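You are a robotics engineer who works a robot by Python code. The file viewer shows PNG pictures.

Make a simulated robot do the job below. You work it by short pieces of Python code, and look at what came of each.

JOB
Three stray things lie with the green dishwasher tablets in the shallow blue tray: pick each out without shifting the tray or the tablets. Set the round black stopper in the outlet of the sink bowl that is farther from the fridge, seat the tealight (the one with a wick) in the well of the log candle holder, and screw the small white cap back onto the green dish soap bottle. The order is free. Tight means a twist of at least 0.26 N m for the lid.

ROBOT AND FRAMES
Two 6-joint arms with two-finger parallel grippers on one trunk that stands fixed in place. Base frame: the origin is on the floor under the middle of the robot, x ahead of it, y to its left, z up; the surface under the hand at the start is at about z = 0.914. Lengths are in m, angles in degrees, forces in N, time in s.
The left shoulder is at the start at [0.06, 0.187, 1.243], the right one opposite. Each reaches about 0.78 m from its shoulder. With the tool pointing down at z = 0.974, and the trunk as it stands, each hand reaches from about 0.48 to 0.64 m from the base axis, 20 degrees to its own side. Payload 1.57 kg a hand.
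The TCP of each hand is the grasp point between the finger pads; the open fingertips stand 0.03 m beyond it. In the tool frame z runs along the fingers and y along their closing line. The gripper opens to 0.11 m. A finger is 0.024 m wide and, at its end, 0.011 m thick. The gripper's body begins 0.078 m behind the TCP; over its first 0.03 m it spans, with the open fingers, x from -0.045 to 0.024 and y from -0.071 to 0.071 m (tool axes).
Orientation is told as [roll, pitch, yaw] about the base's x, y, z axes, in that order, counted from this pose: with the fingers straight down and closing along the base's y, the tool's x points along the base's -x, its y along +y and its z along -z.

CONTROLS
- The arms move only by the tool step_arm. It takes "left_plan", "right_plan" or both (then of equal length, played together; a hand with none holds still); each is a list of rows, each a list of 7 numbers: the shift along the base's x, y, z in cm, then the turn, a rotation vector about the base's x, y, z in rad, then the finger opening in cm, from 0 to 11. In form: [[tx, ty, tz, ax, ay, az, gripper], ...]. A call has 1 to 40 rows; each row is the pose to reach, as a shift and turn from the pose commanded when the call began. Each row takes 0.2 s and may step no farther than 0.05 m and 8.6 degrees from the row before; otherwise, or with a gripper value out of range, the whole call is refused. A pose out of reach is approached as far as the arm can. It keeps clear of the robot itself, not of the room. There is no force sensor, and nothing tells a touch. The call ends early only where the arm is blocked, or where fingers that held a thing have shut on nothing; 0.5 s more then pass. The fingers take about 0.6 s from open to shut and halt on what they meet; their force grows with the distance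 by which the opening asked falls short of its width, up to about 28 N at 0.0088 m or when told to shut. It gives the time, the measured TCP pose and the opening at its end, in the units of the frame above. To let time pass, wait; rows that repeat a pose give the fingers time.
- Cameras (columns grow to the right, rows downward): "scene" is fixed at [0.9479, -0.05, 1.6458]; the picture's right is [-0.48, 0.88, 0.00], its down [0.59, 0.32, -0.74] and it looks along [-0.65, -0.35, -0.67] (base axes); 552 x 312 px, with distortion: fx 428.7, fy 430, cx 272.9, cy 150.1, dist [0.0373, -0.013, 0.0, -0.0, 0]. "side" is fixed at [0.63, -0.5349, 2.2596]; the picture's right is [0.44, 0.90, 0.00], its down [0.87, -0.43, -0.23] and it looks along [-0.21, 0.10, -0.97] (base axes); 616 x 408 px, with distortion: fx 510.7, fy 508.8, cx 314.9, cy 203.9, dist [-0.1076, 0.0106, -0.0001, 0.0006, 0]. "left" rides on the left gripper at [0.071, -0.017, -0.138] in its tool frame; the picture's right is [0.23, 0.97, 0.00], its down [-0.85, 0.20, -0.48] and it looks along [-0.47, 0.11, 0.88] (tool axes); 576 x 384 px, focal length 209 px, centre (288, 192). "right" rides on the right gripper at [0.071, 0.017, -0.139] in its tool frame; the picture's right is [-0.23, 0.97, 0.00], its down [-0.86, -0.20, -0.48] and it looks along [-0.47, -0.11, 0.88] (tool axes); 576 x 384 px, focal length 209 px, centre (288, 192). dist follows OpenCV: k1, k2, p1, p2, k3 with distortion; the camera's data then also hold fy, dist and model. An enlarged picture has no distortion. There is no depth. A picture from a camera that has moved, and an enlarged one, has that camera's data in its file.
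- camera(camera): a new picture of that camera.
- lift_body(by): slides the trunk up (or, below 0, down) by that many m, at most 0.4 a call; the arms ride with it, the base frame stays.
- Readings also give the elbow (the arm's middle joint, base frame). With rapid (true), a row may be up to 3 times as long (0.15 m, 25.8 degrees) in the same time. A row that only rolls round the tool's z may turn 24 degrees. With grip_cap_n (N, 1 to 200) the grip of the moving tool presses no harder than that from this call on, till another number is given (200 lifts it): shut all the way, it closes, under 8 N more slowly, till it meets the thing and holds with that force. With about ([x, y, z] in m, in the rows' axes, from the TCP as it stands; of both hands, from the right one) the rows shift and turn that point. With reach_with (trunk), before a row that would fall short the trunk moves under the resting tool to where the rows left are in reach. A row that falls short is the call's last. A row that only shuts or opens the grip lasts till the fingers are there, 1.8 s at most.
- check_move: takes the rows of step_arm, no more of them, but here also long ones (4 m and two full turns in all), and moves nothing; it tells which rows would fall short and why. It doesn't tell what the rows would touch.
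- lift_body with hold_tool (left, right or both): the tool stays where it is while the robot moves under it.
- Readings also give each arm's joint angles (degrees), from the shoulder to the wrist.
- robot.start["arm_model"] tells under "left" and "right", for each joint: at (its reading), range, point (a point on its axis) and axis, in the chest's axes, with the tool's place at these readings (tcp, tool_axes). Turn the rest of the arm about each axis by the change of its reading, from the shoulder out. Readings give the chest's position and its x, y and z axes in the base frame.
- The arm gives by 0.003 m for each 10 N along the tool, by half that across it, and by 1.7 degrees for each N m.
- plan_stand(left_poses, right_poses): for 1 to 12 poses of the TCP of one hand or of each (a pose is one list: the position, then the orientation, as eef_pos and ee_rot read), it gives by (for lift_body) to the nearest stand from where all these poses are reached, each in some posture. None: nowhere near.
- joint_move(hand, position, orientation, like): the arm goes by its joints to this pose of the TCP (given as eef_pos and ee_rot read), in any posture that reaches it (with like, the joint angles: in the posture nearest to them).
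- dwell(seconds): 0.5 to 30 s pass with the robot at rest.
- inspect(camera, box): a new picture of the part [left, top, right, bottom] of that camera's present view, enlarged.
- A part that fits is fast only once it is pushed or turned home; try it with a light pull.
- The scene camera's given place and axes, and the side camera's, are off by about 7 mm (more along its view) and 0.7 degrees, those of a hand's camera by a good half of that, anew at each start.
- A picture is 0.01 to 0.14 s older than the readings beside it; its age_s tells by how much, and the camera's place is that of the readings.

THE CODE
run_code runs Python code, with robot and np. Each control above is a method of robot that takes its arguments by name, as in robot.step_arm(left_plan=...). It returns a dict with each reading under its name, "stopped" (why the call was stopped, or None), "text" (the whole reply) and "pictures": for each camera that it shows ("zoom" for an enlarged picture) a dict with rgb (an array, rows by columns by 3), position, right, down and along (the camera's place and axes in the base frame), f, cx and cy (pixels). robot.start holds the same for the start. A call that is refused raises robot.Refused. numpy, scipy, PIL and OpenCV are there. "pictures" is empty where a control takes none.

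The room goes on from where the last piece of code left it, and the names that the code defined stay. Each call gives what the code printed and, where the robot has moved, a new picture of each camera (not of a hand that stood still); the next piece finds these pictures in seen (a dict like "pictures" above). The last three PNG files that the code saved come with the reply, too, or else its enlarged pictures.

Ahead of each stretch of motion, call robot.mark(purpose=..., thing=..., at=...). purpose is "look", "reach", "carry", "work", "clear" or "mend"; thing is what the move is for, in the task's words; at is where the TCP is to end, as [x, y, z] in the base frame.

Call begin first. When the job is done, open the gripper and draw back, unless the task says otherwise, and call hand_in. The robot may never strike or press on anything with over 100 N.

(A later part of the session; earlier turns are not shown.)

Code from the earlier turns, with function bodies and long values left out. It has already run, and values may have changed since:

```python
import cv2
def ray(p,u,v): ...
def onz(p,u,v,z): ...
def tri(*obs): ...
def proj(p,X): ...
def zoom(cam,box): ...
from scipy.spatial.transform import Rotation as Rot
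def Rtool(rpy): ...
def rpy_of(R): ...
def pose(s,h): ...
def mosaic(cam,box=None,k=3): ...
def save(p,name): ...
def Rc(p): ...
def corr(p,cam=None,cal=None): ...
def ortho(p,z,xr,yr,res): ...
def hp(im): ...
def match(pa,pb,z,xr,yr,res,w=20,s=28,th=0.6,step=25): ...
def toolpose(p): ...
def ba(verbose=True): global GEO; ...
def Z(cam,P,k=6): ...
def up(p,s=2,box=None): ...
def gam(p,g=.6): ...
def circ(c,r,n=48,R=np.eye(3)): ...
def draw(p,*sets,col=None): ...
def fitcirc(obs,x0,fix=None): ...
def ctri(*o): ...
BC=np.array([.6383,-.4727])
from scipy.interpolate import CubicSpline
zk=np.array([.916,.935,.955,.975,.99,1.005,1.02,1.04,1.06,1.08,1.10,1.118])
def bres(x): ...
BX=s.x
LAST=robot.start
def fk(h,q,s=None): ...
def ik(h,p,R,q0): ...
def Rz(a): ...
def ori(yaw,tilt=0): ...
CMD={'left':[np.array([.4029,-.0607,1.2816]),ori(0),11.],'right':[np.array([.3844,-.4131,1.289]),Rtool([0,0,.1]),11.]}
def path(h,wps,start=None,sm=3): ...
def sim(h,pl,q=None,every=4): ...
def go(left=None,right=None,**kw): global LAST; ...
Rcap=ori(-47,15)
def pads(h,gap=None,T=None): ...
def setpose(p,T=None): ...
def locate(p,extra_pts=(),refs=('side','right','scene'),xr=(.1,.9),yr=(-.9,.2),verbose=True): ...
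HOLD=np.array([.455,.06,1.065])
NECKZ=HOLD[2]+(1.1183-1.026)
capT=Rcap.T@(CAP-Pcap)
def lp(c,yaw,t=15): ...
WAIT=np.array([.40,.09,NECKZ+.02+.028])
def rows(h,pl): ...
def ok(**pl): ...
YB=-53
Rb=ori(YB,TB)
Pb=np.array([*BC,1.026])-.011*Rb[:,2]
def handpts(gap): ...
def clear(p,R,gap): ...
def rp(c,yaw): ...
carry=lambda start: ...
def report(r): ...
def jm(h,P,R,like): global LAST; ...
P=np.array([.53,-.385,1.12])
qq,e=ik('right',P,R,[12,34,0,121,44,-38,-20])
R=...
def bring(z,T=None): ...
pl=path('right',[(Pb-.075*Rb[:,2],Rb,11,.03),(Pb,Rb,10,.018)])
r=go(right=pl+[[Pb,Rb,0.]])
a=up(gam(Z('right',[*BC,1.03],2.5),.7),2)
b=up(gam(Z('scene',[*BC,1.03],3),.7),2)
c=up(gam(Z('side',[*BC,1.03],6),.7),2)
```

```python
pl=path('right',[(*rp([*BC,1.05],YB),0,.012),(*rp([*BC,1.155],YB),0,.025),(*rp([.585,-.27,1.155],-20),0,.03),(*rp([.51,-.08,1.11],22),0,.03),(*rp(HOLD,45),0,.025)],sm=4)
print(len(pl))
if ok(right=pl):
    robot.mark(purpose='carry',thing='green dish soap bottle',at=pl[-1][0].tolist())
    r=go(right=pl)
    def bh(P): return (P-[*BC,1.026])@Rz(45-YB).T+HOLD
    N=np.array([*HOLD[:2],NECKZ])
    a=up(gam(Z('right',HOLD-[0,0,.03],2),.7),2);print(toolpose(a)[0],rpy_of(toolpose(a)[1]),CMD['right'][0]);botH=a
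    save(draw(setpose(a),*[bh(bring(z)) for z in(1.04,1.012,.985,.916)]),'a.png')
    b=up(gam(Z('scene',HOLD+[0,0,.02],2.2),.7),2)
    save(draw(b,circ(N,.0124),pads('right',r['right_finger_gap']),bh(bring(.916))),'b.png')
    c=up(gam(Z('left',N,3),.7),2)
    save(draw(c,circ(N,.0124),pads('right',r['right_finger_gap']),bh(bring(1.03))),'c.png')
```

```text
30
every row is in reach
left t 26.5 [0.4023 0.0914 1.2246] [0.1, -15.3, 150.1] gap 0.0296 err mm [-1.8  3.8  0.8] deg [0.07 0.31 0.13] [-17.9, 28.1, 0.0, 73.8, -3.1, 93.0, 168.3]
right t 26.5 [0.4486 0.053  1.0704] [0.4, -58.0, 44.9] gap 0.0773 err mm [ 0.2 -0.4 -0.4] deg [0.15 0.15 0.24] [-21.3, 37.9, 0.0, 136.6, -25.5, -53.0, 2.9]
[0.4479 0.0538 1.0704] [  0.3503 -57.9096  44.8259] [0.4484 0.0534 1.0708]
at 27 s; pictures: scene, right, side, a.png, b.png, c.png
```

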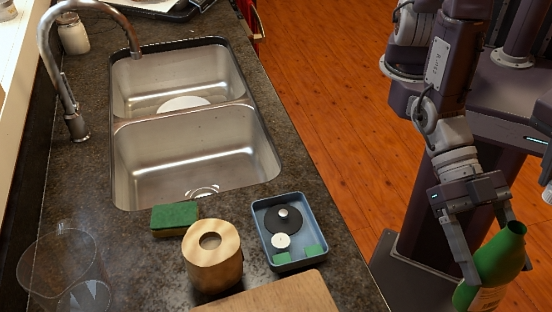

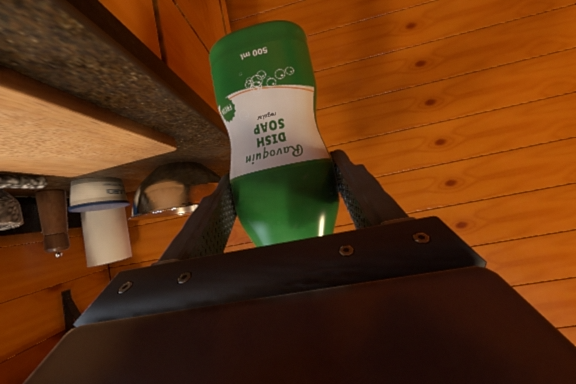

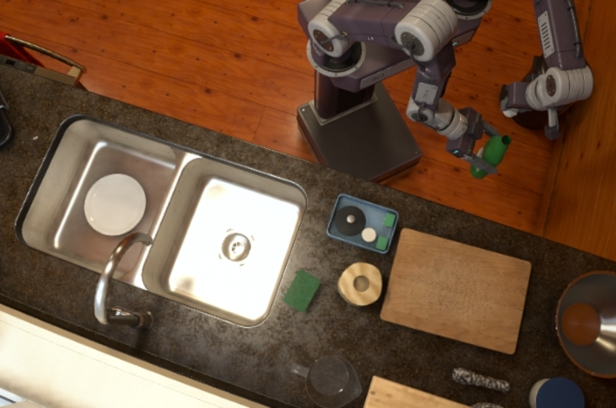

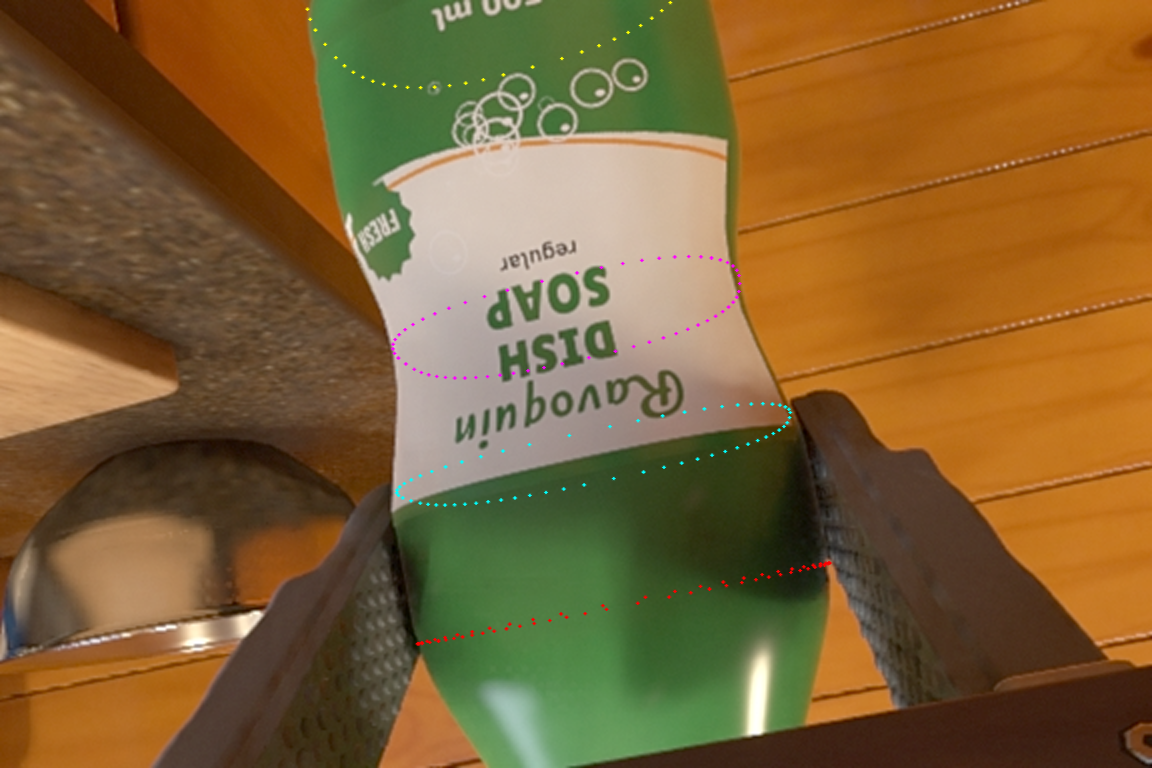

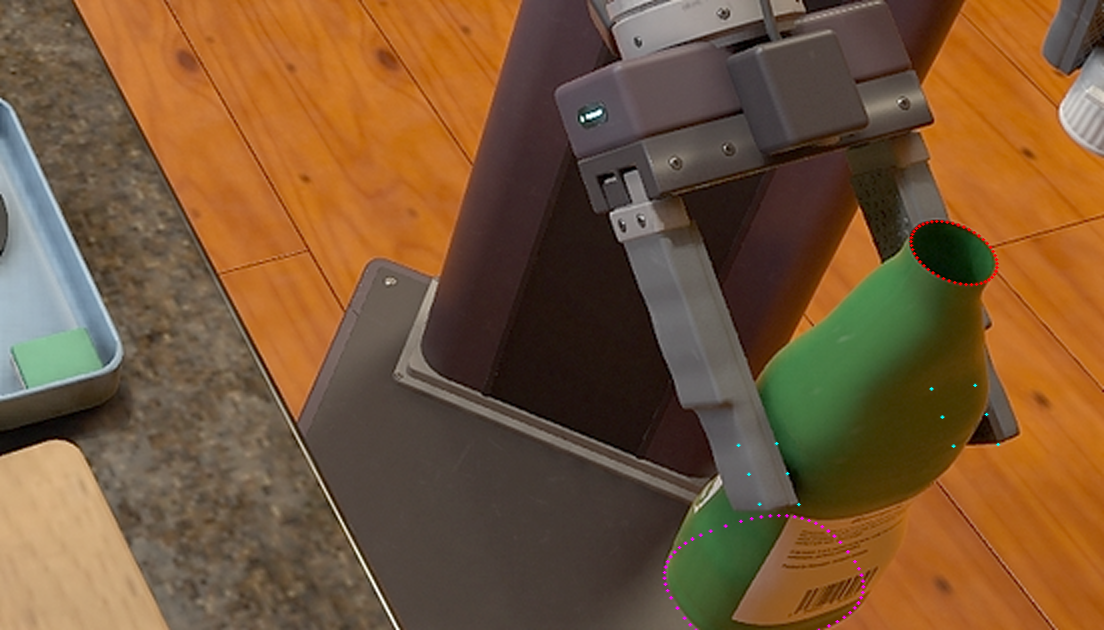

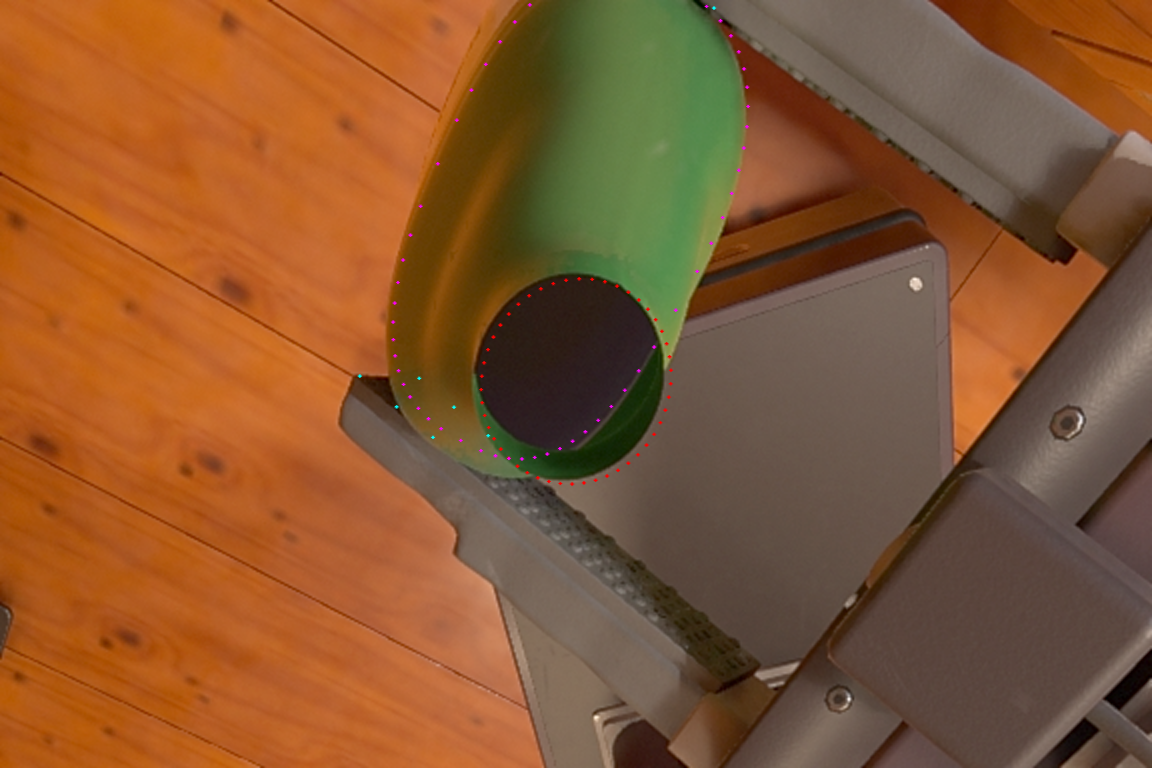

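```python
print(toolpose(c)[0]-CMD['left'][0])
Ns=up(gam(Z('side',N,6),.7),2);Nc=up(gam(Z('scene',N,6),.7),2)
CMD['left'][0]=CMD['left'][0]+[-.001,.003,.0008]
pl=path('left',[(*lp(N+[-.01,.005,.028+.013],150),0,.02),(*lp(N+[0,0,.028+.008],150),0,.012)],sm=2)
sim('left',pl)
if ok(left=pl):
    robot.mark(purpose='carry',thing='small white cap',at=lp(N+[0,0,.025],150)[0].tolist())
    r=go(left=pl)
def capnow(T=None):
    p,R=T or CMD['left'][:2];c=p+R@capT;Rr=R@Rcap.T
    return circ(c-Rr[:,2]*.001,.0155,R=Rr),circ(c-Rr[:,2]*.027,.0155,R=Rr)
def lookcap():
    global a,b,c
    a=up(gam(Z('left',N+[0,0,.01],5),.8),2);print('cam pose',(1000*(toolpose(a)[0]-CMD['left'][0])).round(1),np.degrees(Rot.from_matrix(toolpose(a)[1]@CMD['left'][1].T).as_rotvec()).round(2))
    b=up(gam(Z('scene',N+[0,0,.01],6),.8),2);c=up(gam(Z('side',N+[0,0,.01],6),.8),2)
    save(draw(setpose(a),circ(N,.0124),*capnow()),'a.png');save(draw(b,circ(N,.0124),*capnow()),'b.png');save(draw(c,circ(N,.0124),*capnow()),'c.png')
lookcap()
```

```text
[0.0009 0.0047 0.0013]
0 [0.407 0.088 1.224] [-18.  29.   0.  72.  -3.  93. 169.] wrist [0.462 0.057 1.459] 
4 [0.457 0.059 1.213] [-20.  45.   0.  46.  -3. 103. 170.] wrist [0.511 0.027 1.448] 
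5 [0.459 0.058 1.212] [-20.  46.   0.  45.  -3. 104. 170.] wrist [0.514 0.026 1.447] 
rows 6 max joint step 7.8
every row is in reach
left t 28.8 [0.4602 0.0572 1.2101] [0.1, -15.3, 150.1] gap 0.0296 err mm [ 1.1 -0.4 -1.7] deg [0.07 0.31 0.13] [-19.7, 46.0, 0.0, 44.9, -2.7, 104.0, 169.6]
right t 28.8 [0.4487 0.0528 1.0705] [0.3, -57.9, 44.9] gap 0.0773 err mm [ 0.3 -0.6 -0.3] deg [0.04 0.18 0.15] [-21.3, 37.9, 0.0, 136.6, -25.5, -53.1, 2.9]
cam pose [ 0.4 -0.9 -1.5] [0.16 0.29 0.21]
at 29 s; pictures: scene, left, side, a.png, b.png, c.png
```

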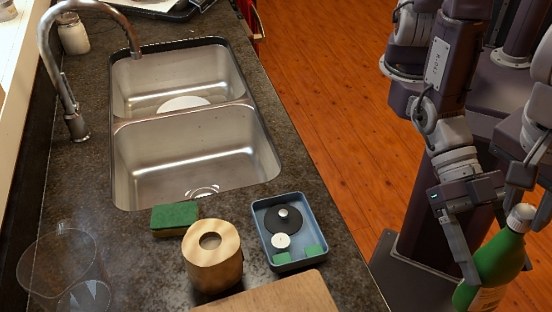

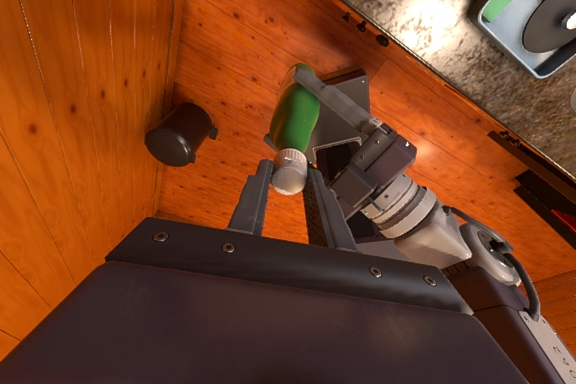

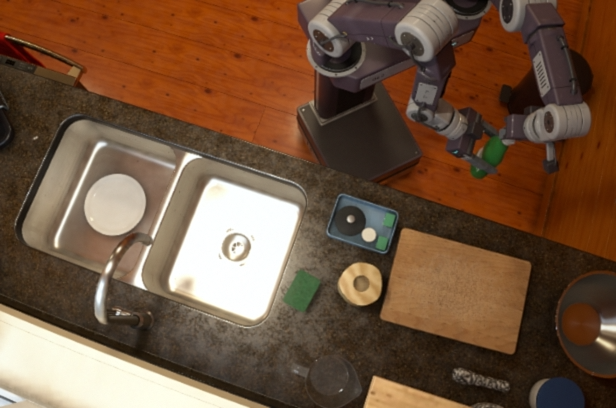

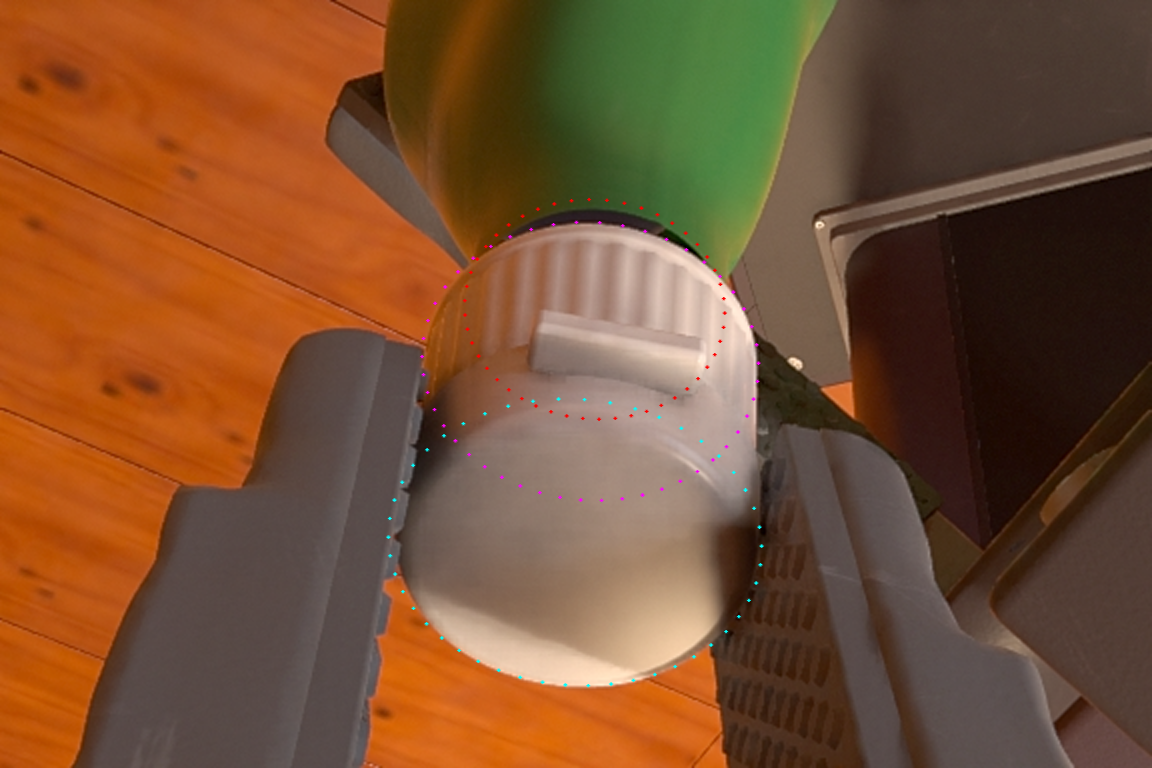

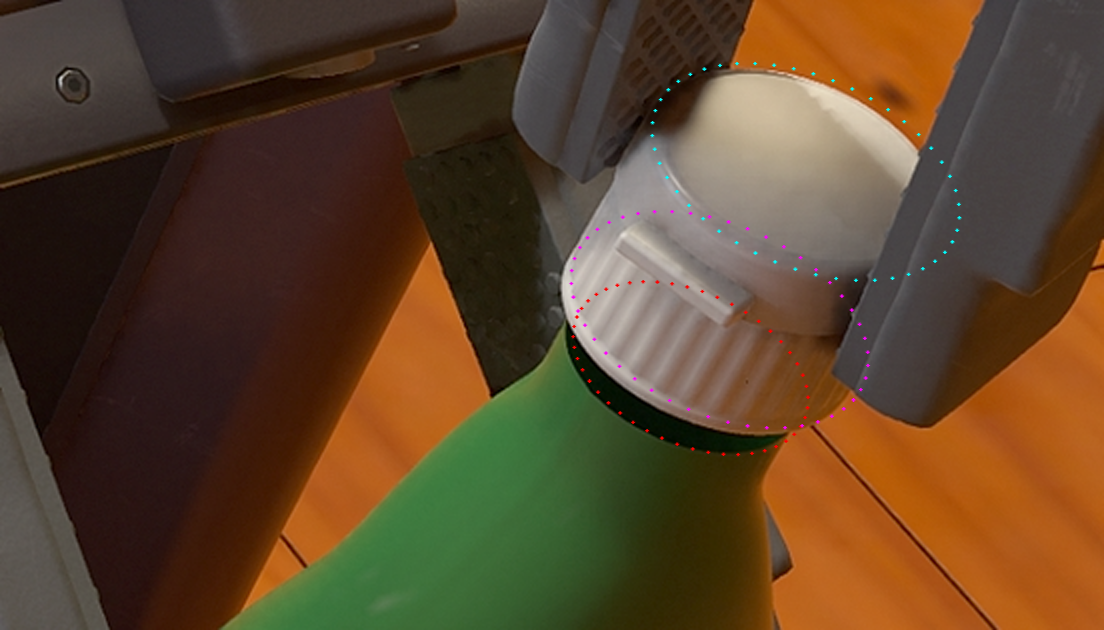

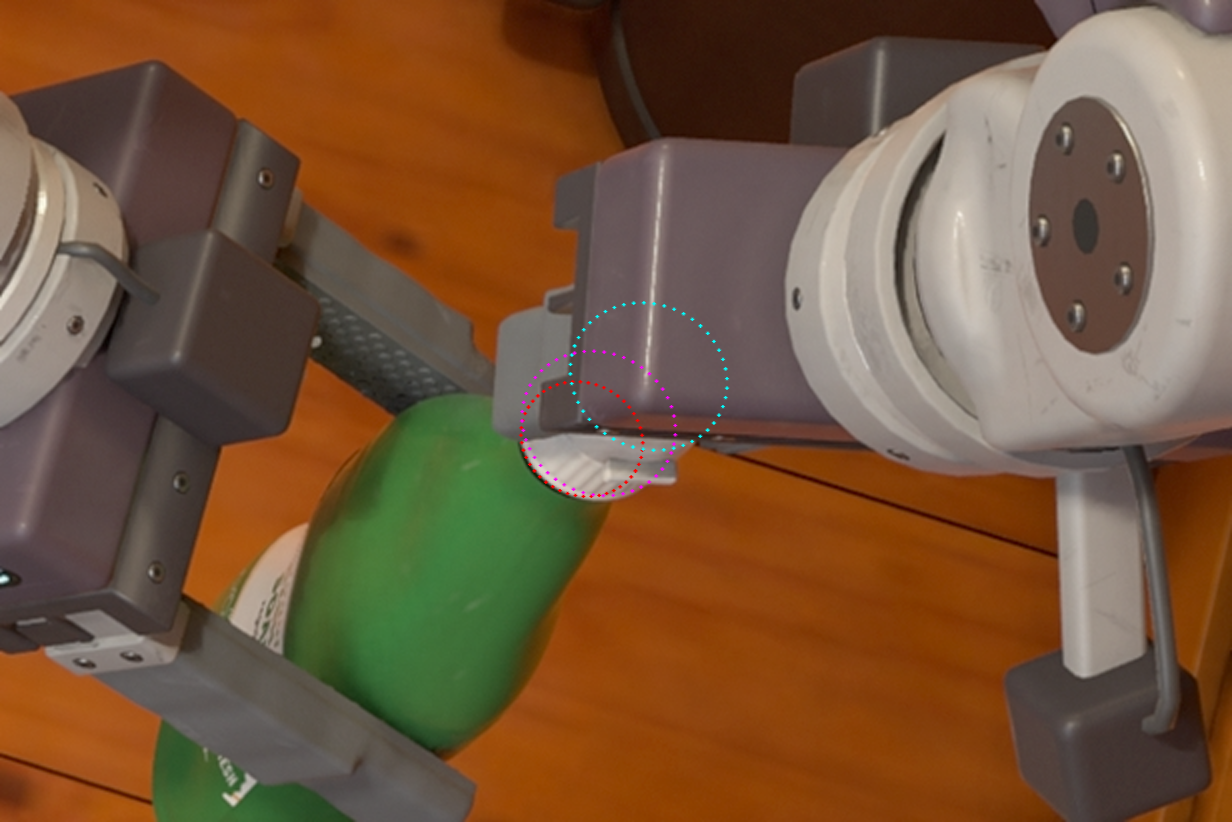

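```python
BOX={'sc_label':('scene',[455,260,547,312]),'sc_hand':('scene',[420,165,512,217]),'r_label':('right',[215,90,330,167]),'r_wall':('right',[385,45,481,109]),'l_cap':('left',[242,140,338,204])}
def snap(): return {k:dict(zoom(c,bx),cam=c) for k,(c,bx) in BOX.items()}
def shift(A,B,u,v,w=30,s=30):
    a=hp(A['rgb']);b=hp(B['rgb']);T=a[v-w:v+w+1,u-w:u+w+1];t=max(v-w-s,0);l=max(u-w-s,0)
    C=cv2.matchTemplate(b[t:v+w+s+1,l:u+w+s+1],T,cv2.TM_CCOEFF_NORMED);i,j=np.unravel_index(C.argmax(),C.shape)
    if not(0<i<C.shape[0]-1 and 0<j<C.shape[1]-1): return None
    di=i+.5*(C[i-1,j]-C[i+1,j])/(C[i-1,j]-2*C[i,j]+C[i+1,j]);dj=j+.5*(C[i,j-1]-C[i,j+1])/(C[i,j-1]-2*C[i,j]+C[i,j+1])
    return np.array([l+dj+w-u,t+di+w-v,C.max()]).round(2)
REF=snap()
def track(ref=None):
    global NOW
    ref=ref or REF;NOW=snap()
    for k,u,v,w in(('sc_label',205,225,50),('sc_hand',330,150,60),('r_label',300,230,70),('r_wall',280,200,100),('l_cap',295,125,60)):
        print(k,shift(ref[k],NOW[k],u,v,w),end='; ')
    print()
SINK=.0015
r=go(left=path('left',[(*lp(N+[0,0,.028-SINK],150),0,.004)],sm=2))
track();lookcap()
```

```text
left t 30.2 [0.4596 0.0563 1.2016] [0.0, -15.3, 150.2] gap 0.0296 err mm [ 0.5 -1.3 -0.7] deg [0.15 0.26 0.2 ] [-19.8, 45.5, 0.0, 48.2, -2.7, 101.3, 169.8]
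right t 30.2 [0.4485 0.0526 1.0709] [0.4, -58.0, 44.8] gap 0.0773 err mm [ 0.1 -0.8  0.1] deg [0.15 0.15 0.14] [-21.3, 37.9, 0.0, 136.7, -25.5, -53.2, 2.9]
sc_label [ 0.8  -1.95  0.98]; sc_hand [-0.67 -2.04  0.99]; r_label [ 0.01 -0.05  1.  ]; r_wall [-3.02 -2.01  0.99]; l_cap [ 0.23 -0.27  0.88]; 
cam pose [ 0.9 -0.4 -1.2] [0.13 0.2  0.19]
at 30 s; pictures: scene, left, side, a.png, b.png, c.png
```

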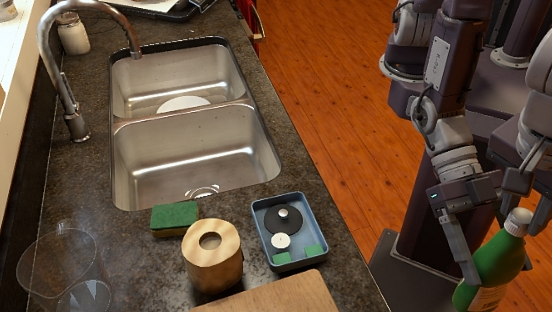

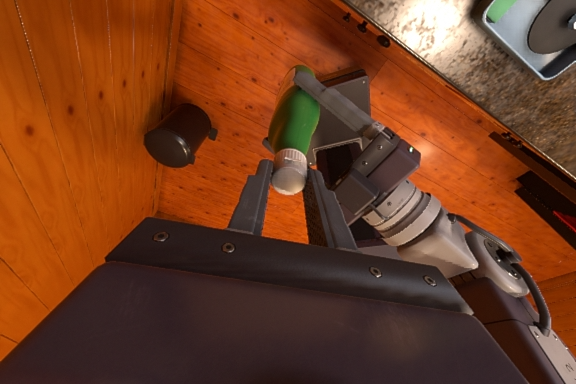

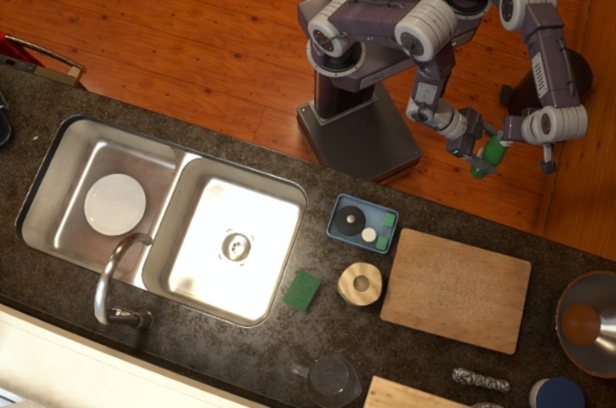

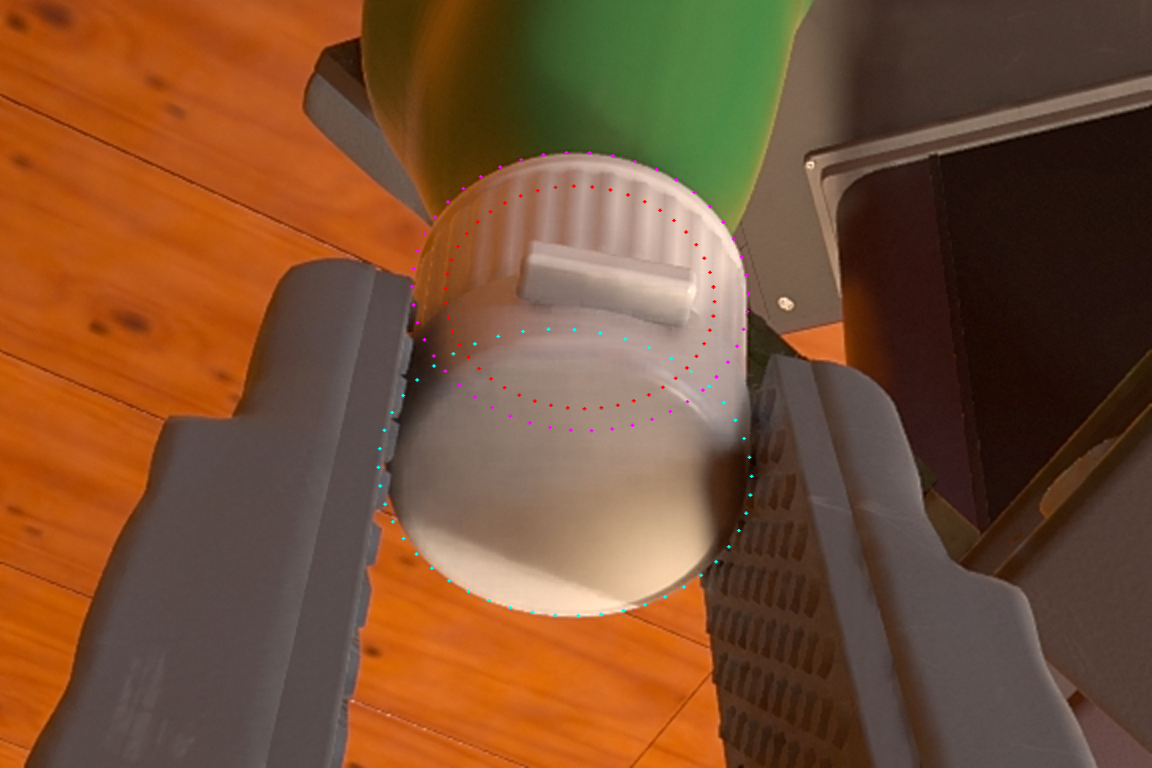

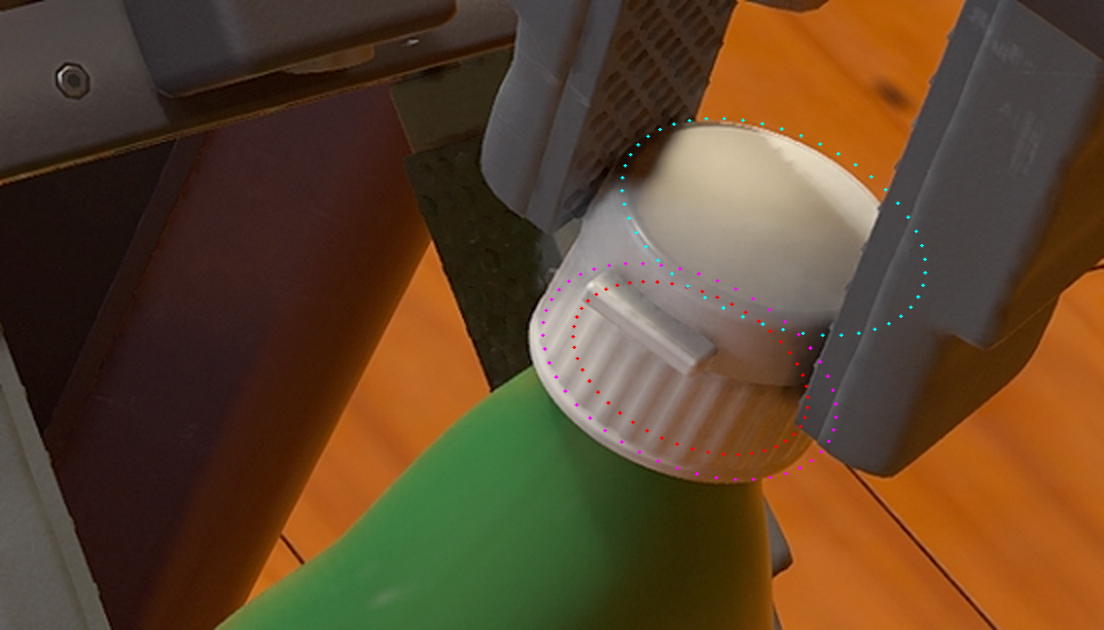

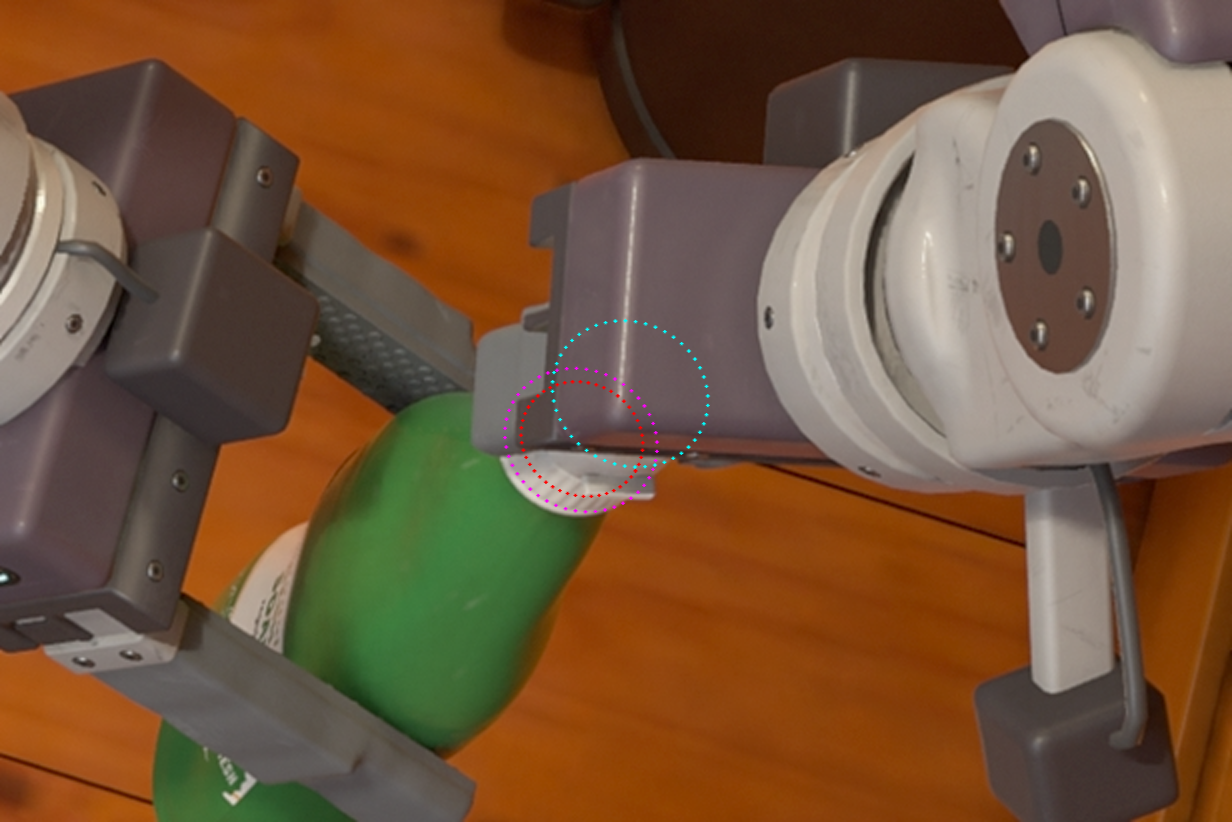

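```python
SINK=.0055;OFF=np.array([-.0004,.0005,0])
r=go(left=path('left',[(*lp(N+OFF+[0,0,.028-SINK],150),0,.003)],sm=1))
track();lookcap()
```

```text
left t 31.1 [0.4593 0.0568 1.1986] [0.1, -15.2, 150.2] gap 0.0296 err mm [ 0.6 -1.3  0.3] deg [0.02 0.22 0.23] [-19.8, 45.3, 0.0, 48.9, -2.7, 100.7, 169.8]
right t 31.1 [0.4478 0.054  1.0691] [0.3, -57.9, 44.9] gap 0.0773 err mm [-0.6  0.6 -1.7] deg [0.04 0.18 0.15] [-21.3, 38.2, 0.0, 136.6, -25.4, -53.2, 2.7]
sc_label [-1.74  1.83  0.96]; sc_hand [-1.    2.93  0.99]; r_label [ 0.01 -0.04  1.  ]; r_wall [1.27 4.08 0.99]; l_cap [ 0.23 -0.25  0.88]; 
cam pose [ 0.9 -0.3  1.1] [0.04 0.24 0.11]
at 31 s; pictures: scene, side, a.png, b.png, c.png
```

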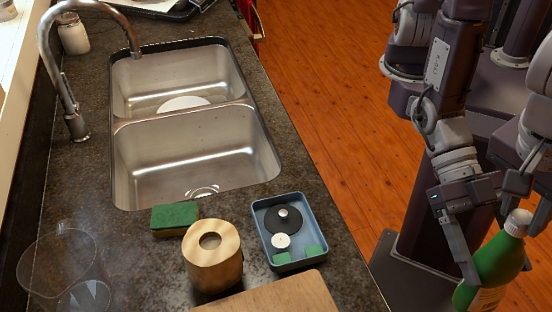

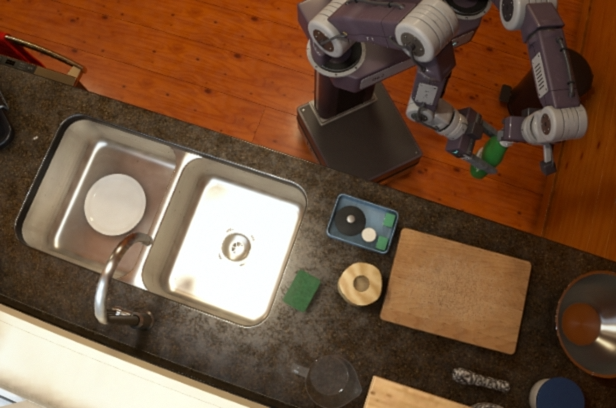

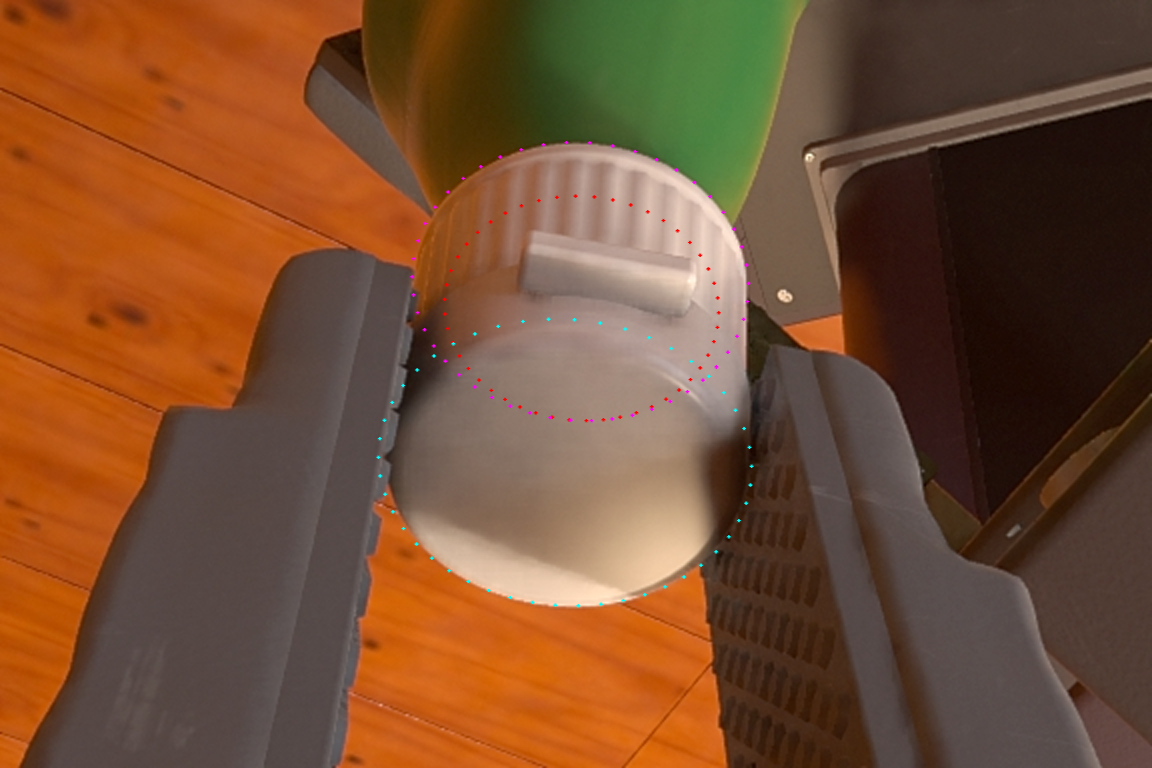

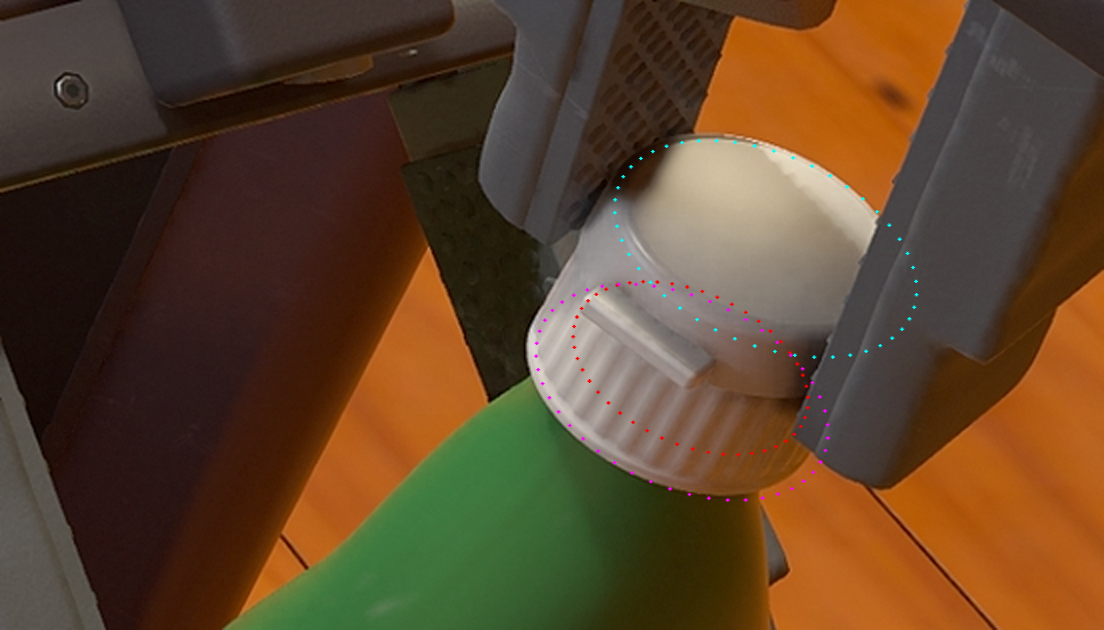

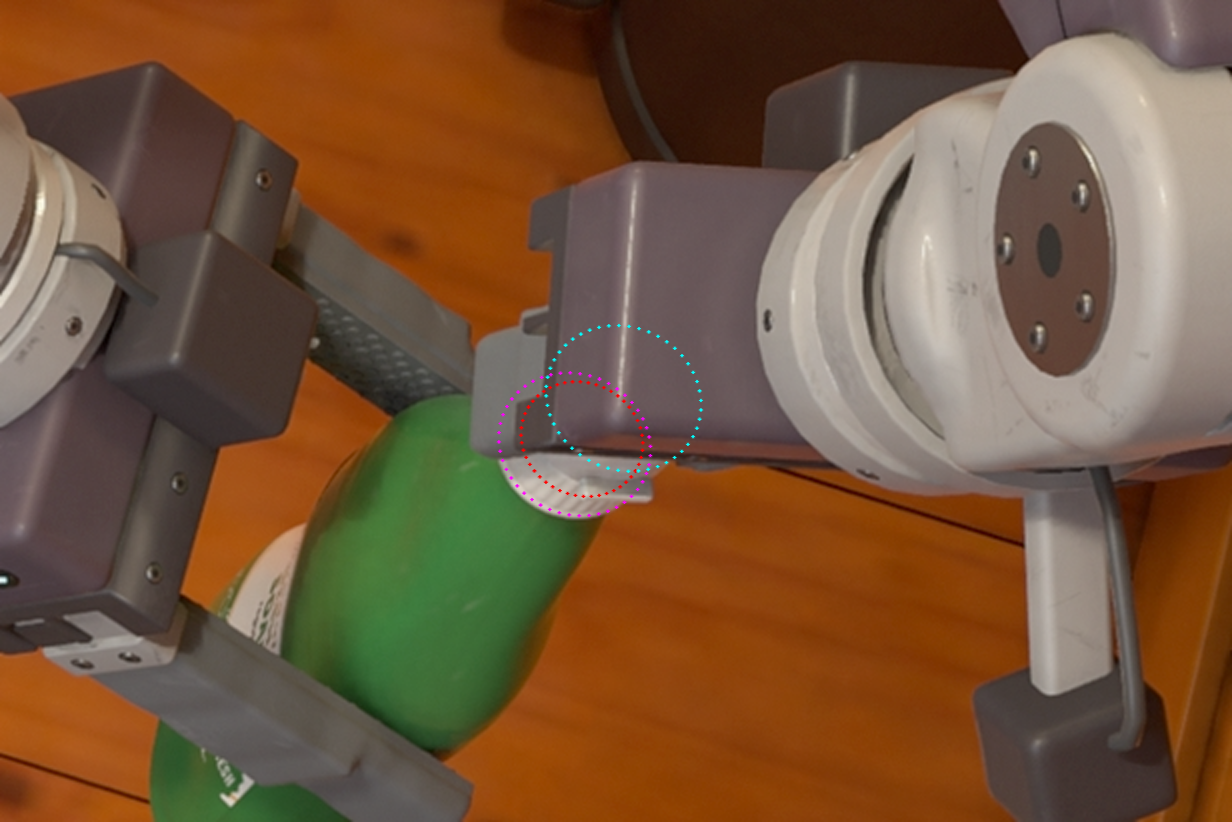

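```python
YAW=150.;PITCH=.003;TILT=15
REF1=NOW
def screw(to,rate=8.0,sm=2,dz=0,doff=(0,0,0)):
    global YAW,SINK,OFF
    n=int(np.ceil(abs(to-YAW)/rate))+sm;pl=[];ds=PITCH*(YAW-to)/360+dz
    for k in range(1,n+1):
        s=np.clip(np.linspace(k-sm,k,21)/(n-sm),0,1).mean()
        pl.append([*lp(N+OFF+s*np.array(doff)+[0,0,.028-SINK-s*ds],YAW+(to-YAW)*s,TILT),0])
    if not ok(left=pl): return
    robot.mark(purpose='work',thing='small white cap',at=pl[-1][0].tolist())
    r=go(left=pl)
    if not r['stopped']: YAW=to;SINK+=ds;OFF=OFF+doff
    return r
r=screw(10);track();lookcap()
```

```text
every row is in reach
left t 35.5 [0.4502 0.0597 1.1976] [0.2, -15.4, 10.1] gap 0.0296 err mm [0.3 0.  0.5] deg [ 0.26 -0.36  0.15] [-23.4, 16.1, 0.0, 98.6, -10.8, 52.9, 39.1]
right t 35.5 [0.4481 0.0545 1.0695] [-0.2, -57.9, 45.4] gap 0.0773 err mm [-0.3  1.1 -1.3] deg [-0.15 -0.    0.23] [-21.5, 38.1, 0.0, 136.5, -25.1, -53.1, 2.5]
sc_label [0.23 2.35 0.96]; sc_hand [3.09 2.14 0.99]; r_label [-0.02 -0.34  0.99]; r_wall [0.95 6.98 0.98]; l_cap [7.89 4.27 0.58]; 
cam pose [-0.7 -0.1  1.5] [ 0.22 -0.27  0.02]
at 35 s; pictures: scene, left, side, a.png, b.png, c.png
```

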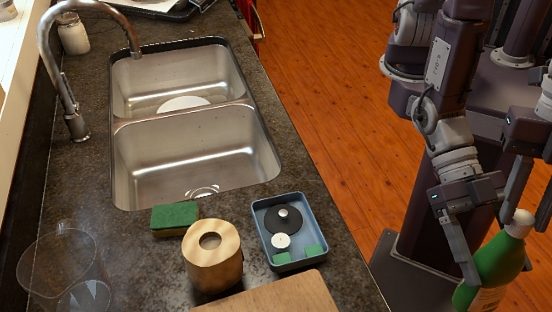

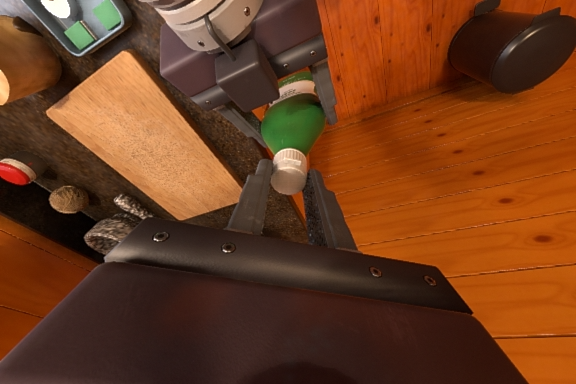

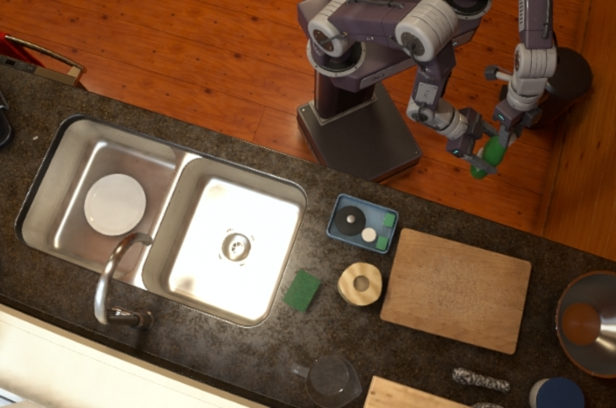

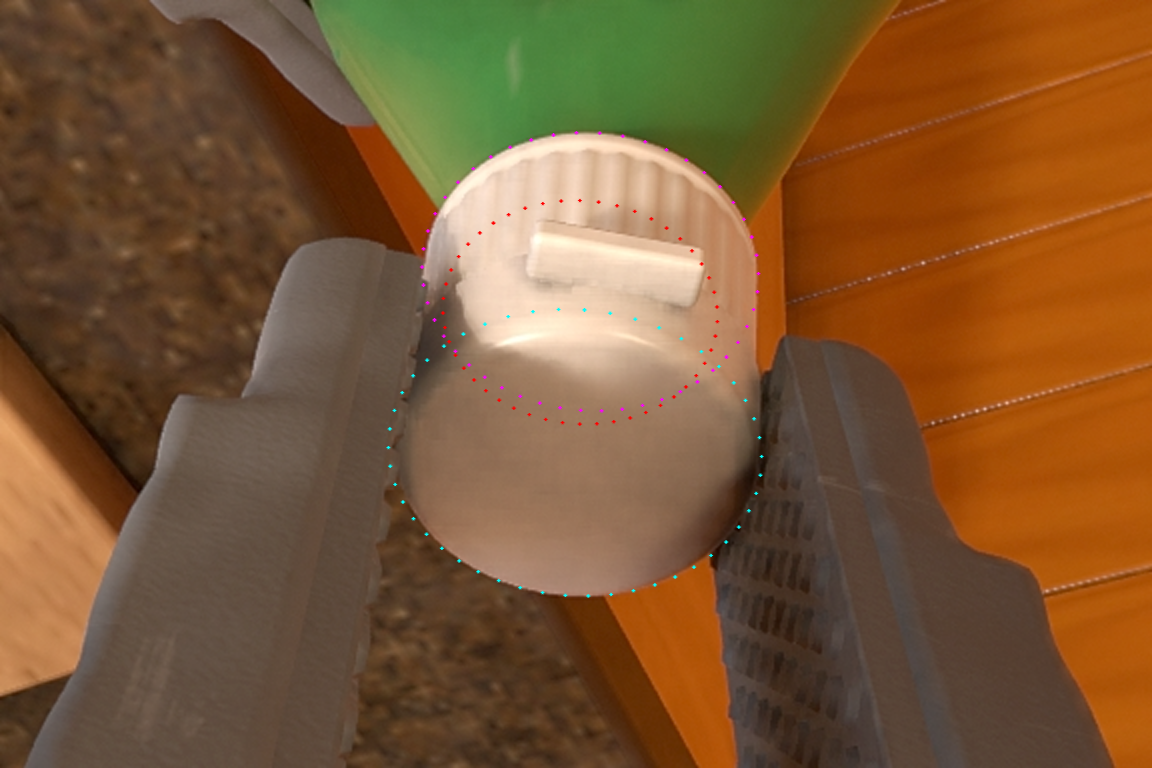

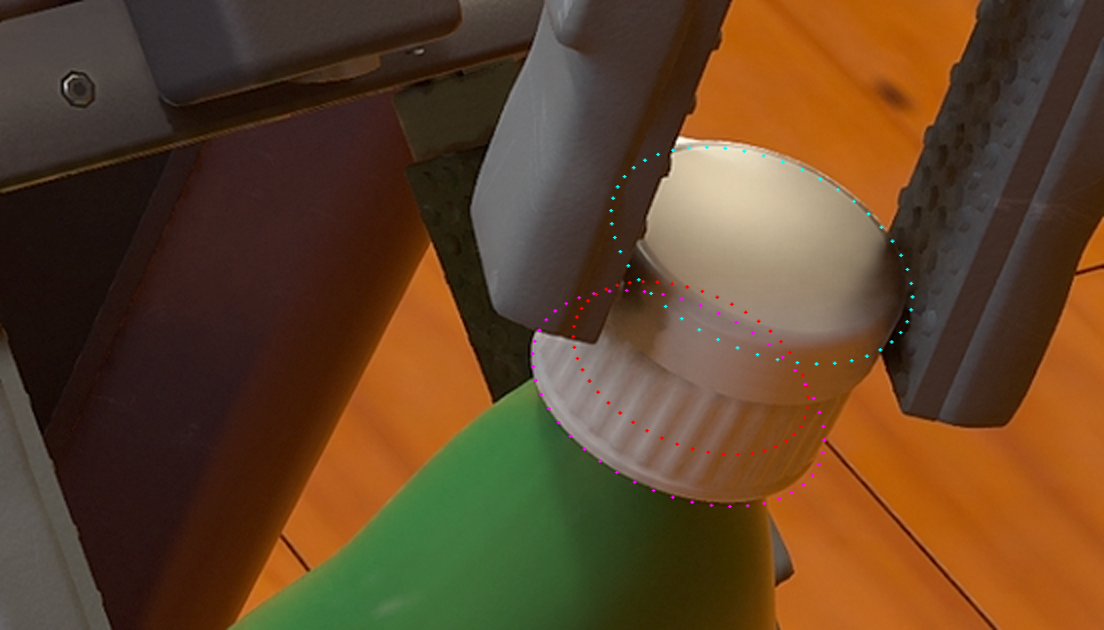

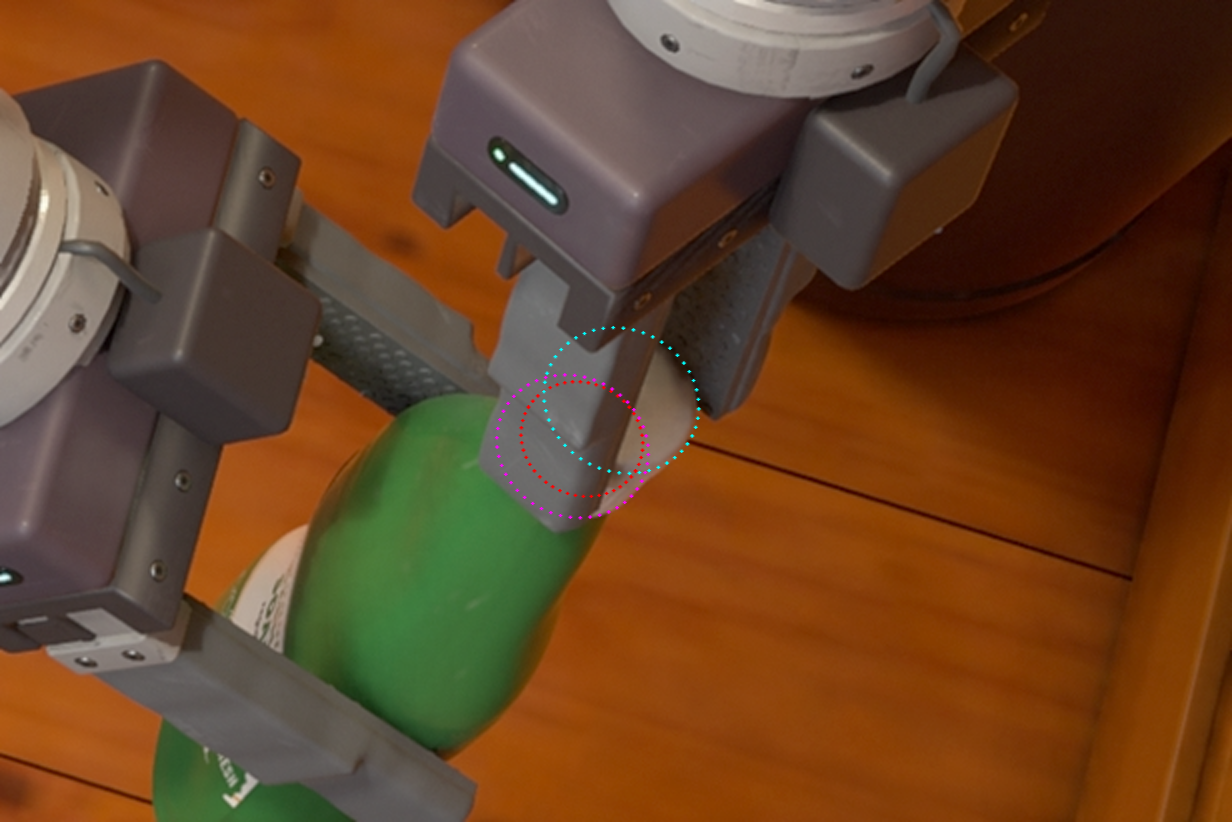

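```python
r=screw(-105);track();lookcap()
M3=mosaic('left');save(gam(M3,.8),'c.png')
```

```text
every row is in reach
left t 39.2 [0.4571 0.0656 1.1966] [0.2, -15.1, -104.5] gap 0.0296 err mm [1.3 0.5 0.4] deg [-0.15 -0.16  0.55] [-8.6, 28.2, 0.0, 79.9, 15.7, 73.8, -100.6]
right t 39.2 [0.4489 0.0533 1.0699] [-0.1, -57.8, 44.8] gap 0.0773 err mm [ 0.5 -0.1 -0.9] deg [-0.18  0.1  -0.28] [-21.7, 38.0, 0.0, 136.6, -24.4, -52.9, 2.6]
sc_label [-2.05  3.    0.97]; sc_hand [3.41 2.94 0.98]; r_label [-0.2  -0.58  0.99]; r_wall [13.21  2.03  0.99]; l_cap [9.51 4.38 0.34]; 
cam pose [1.5 0.8 0. ] [-0.18 -0.14  0.58]
at 39 s; pictures: scene, left, side, a.png, b.png, c.png
```

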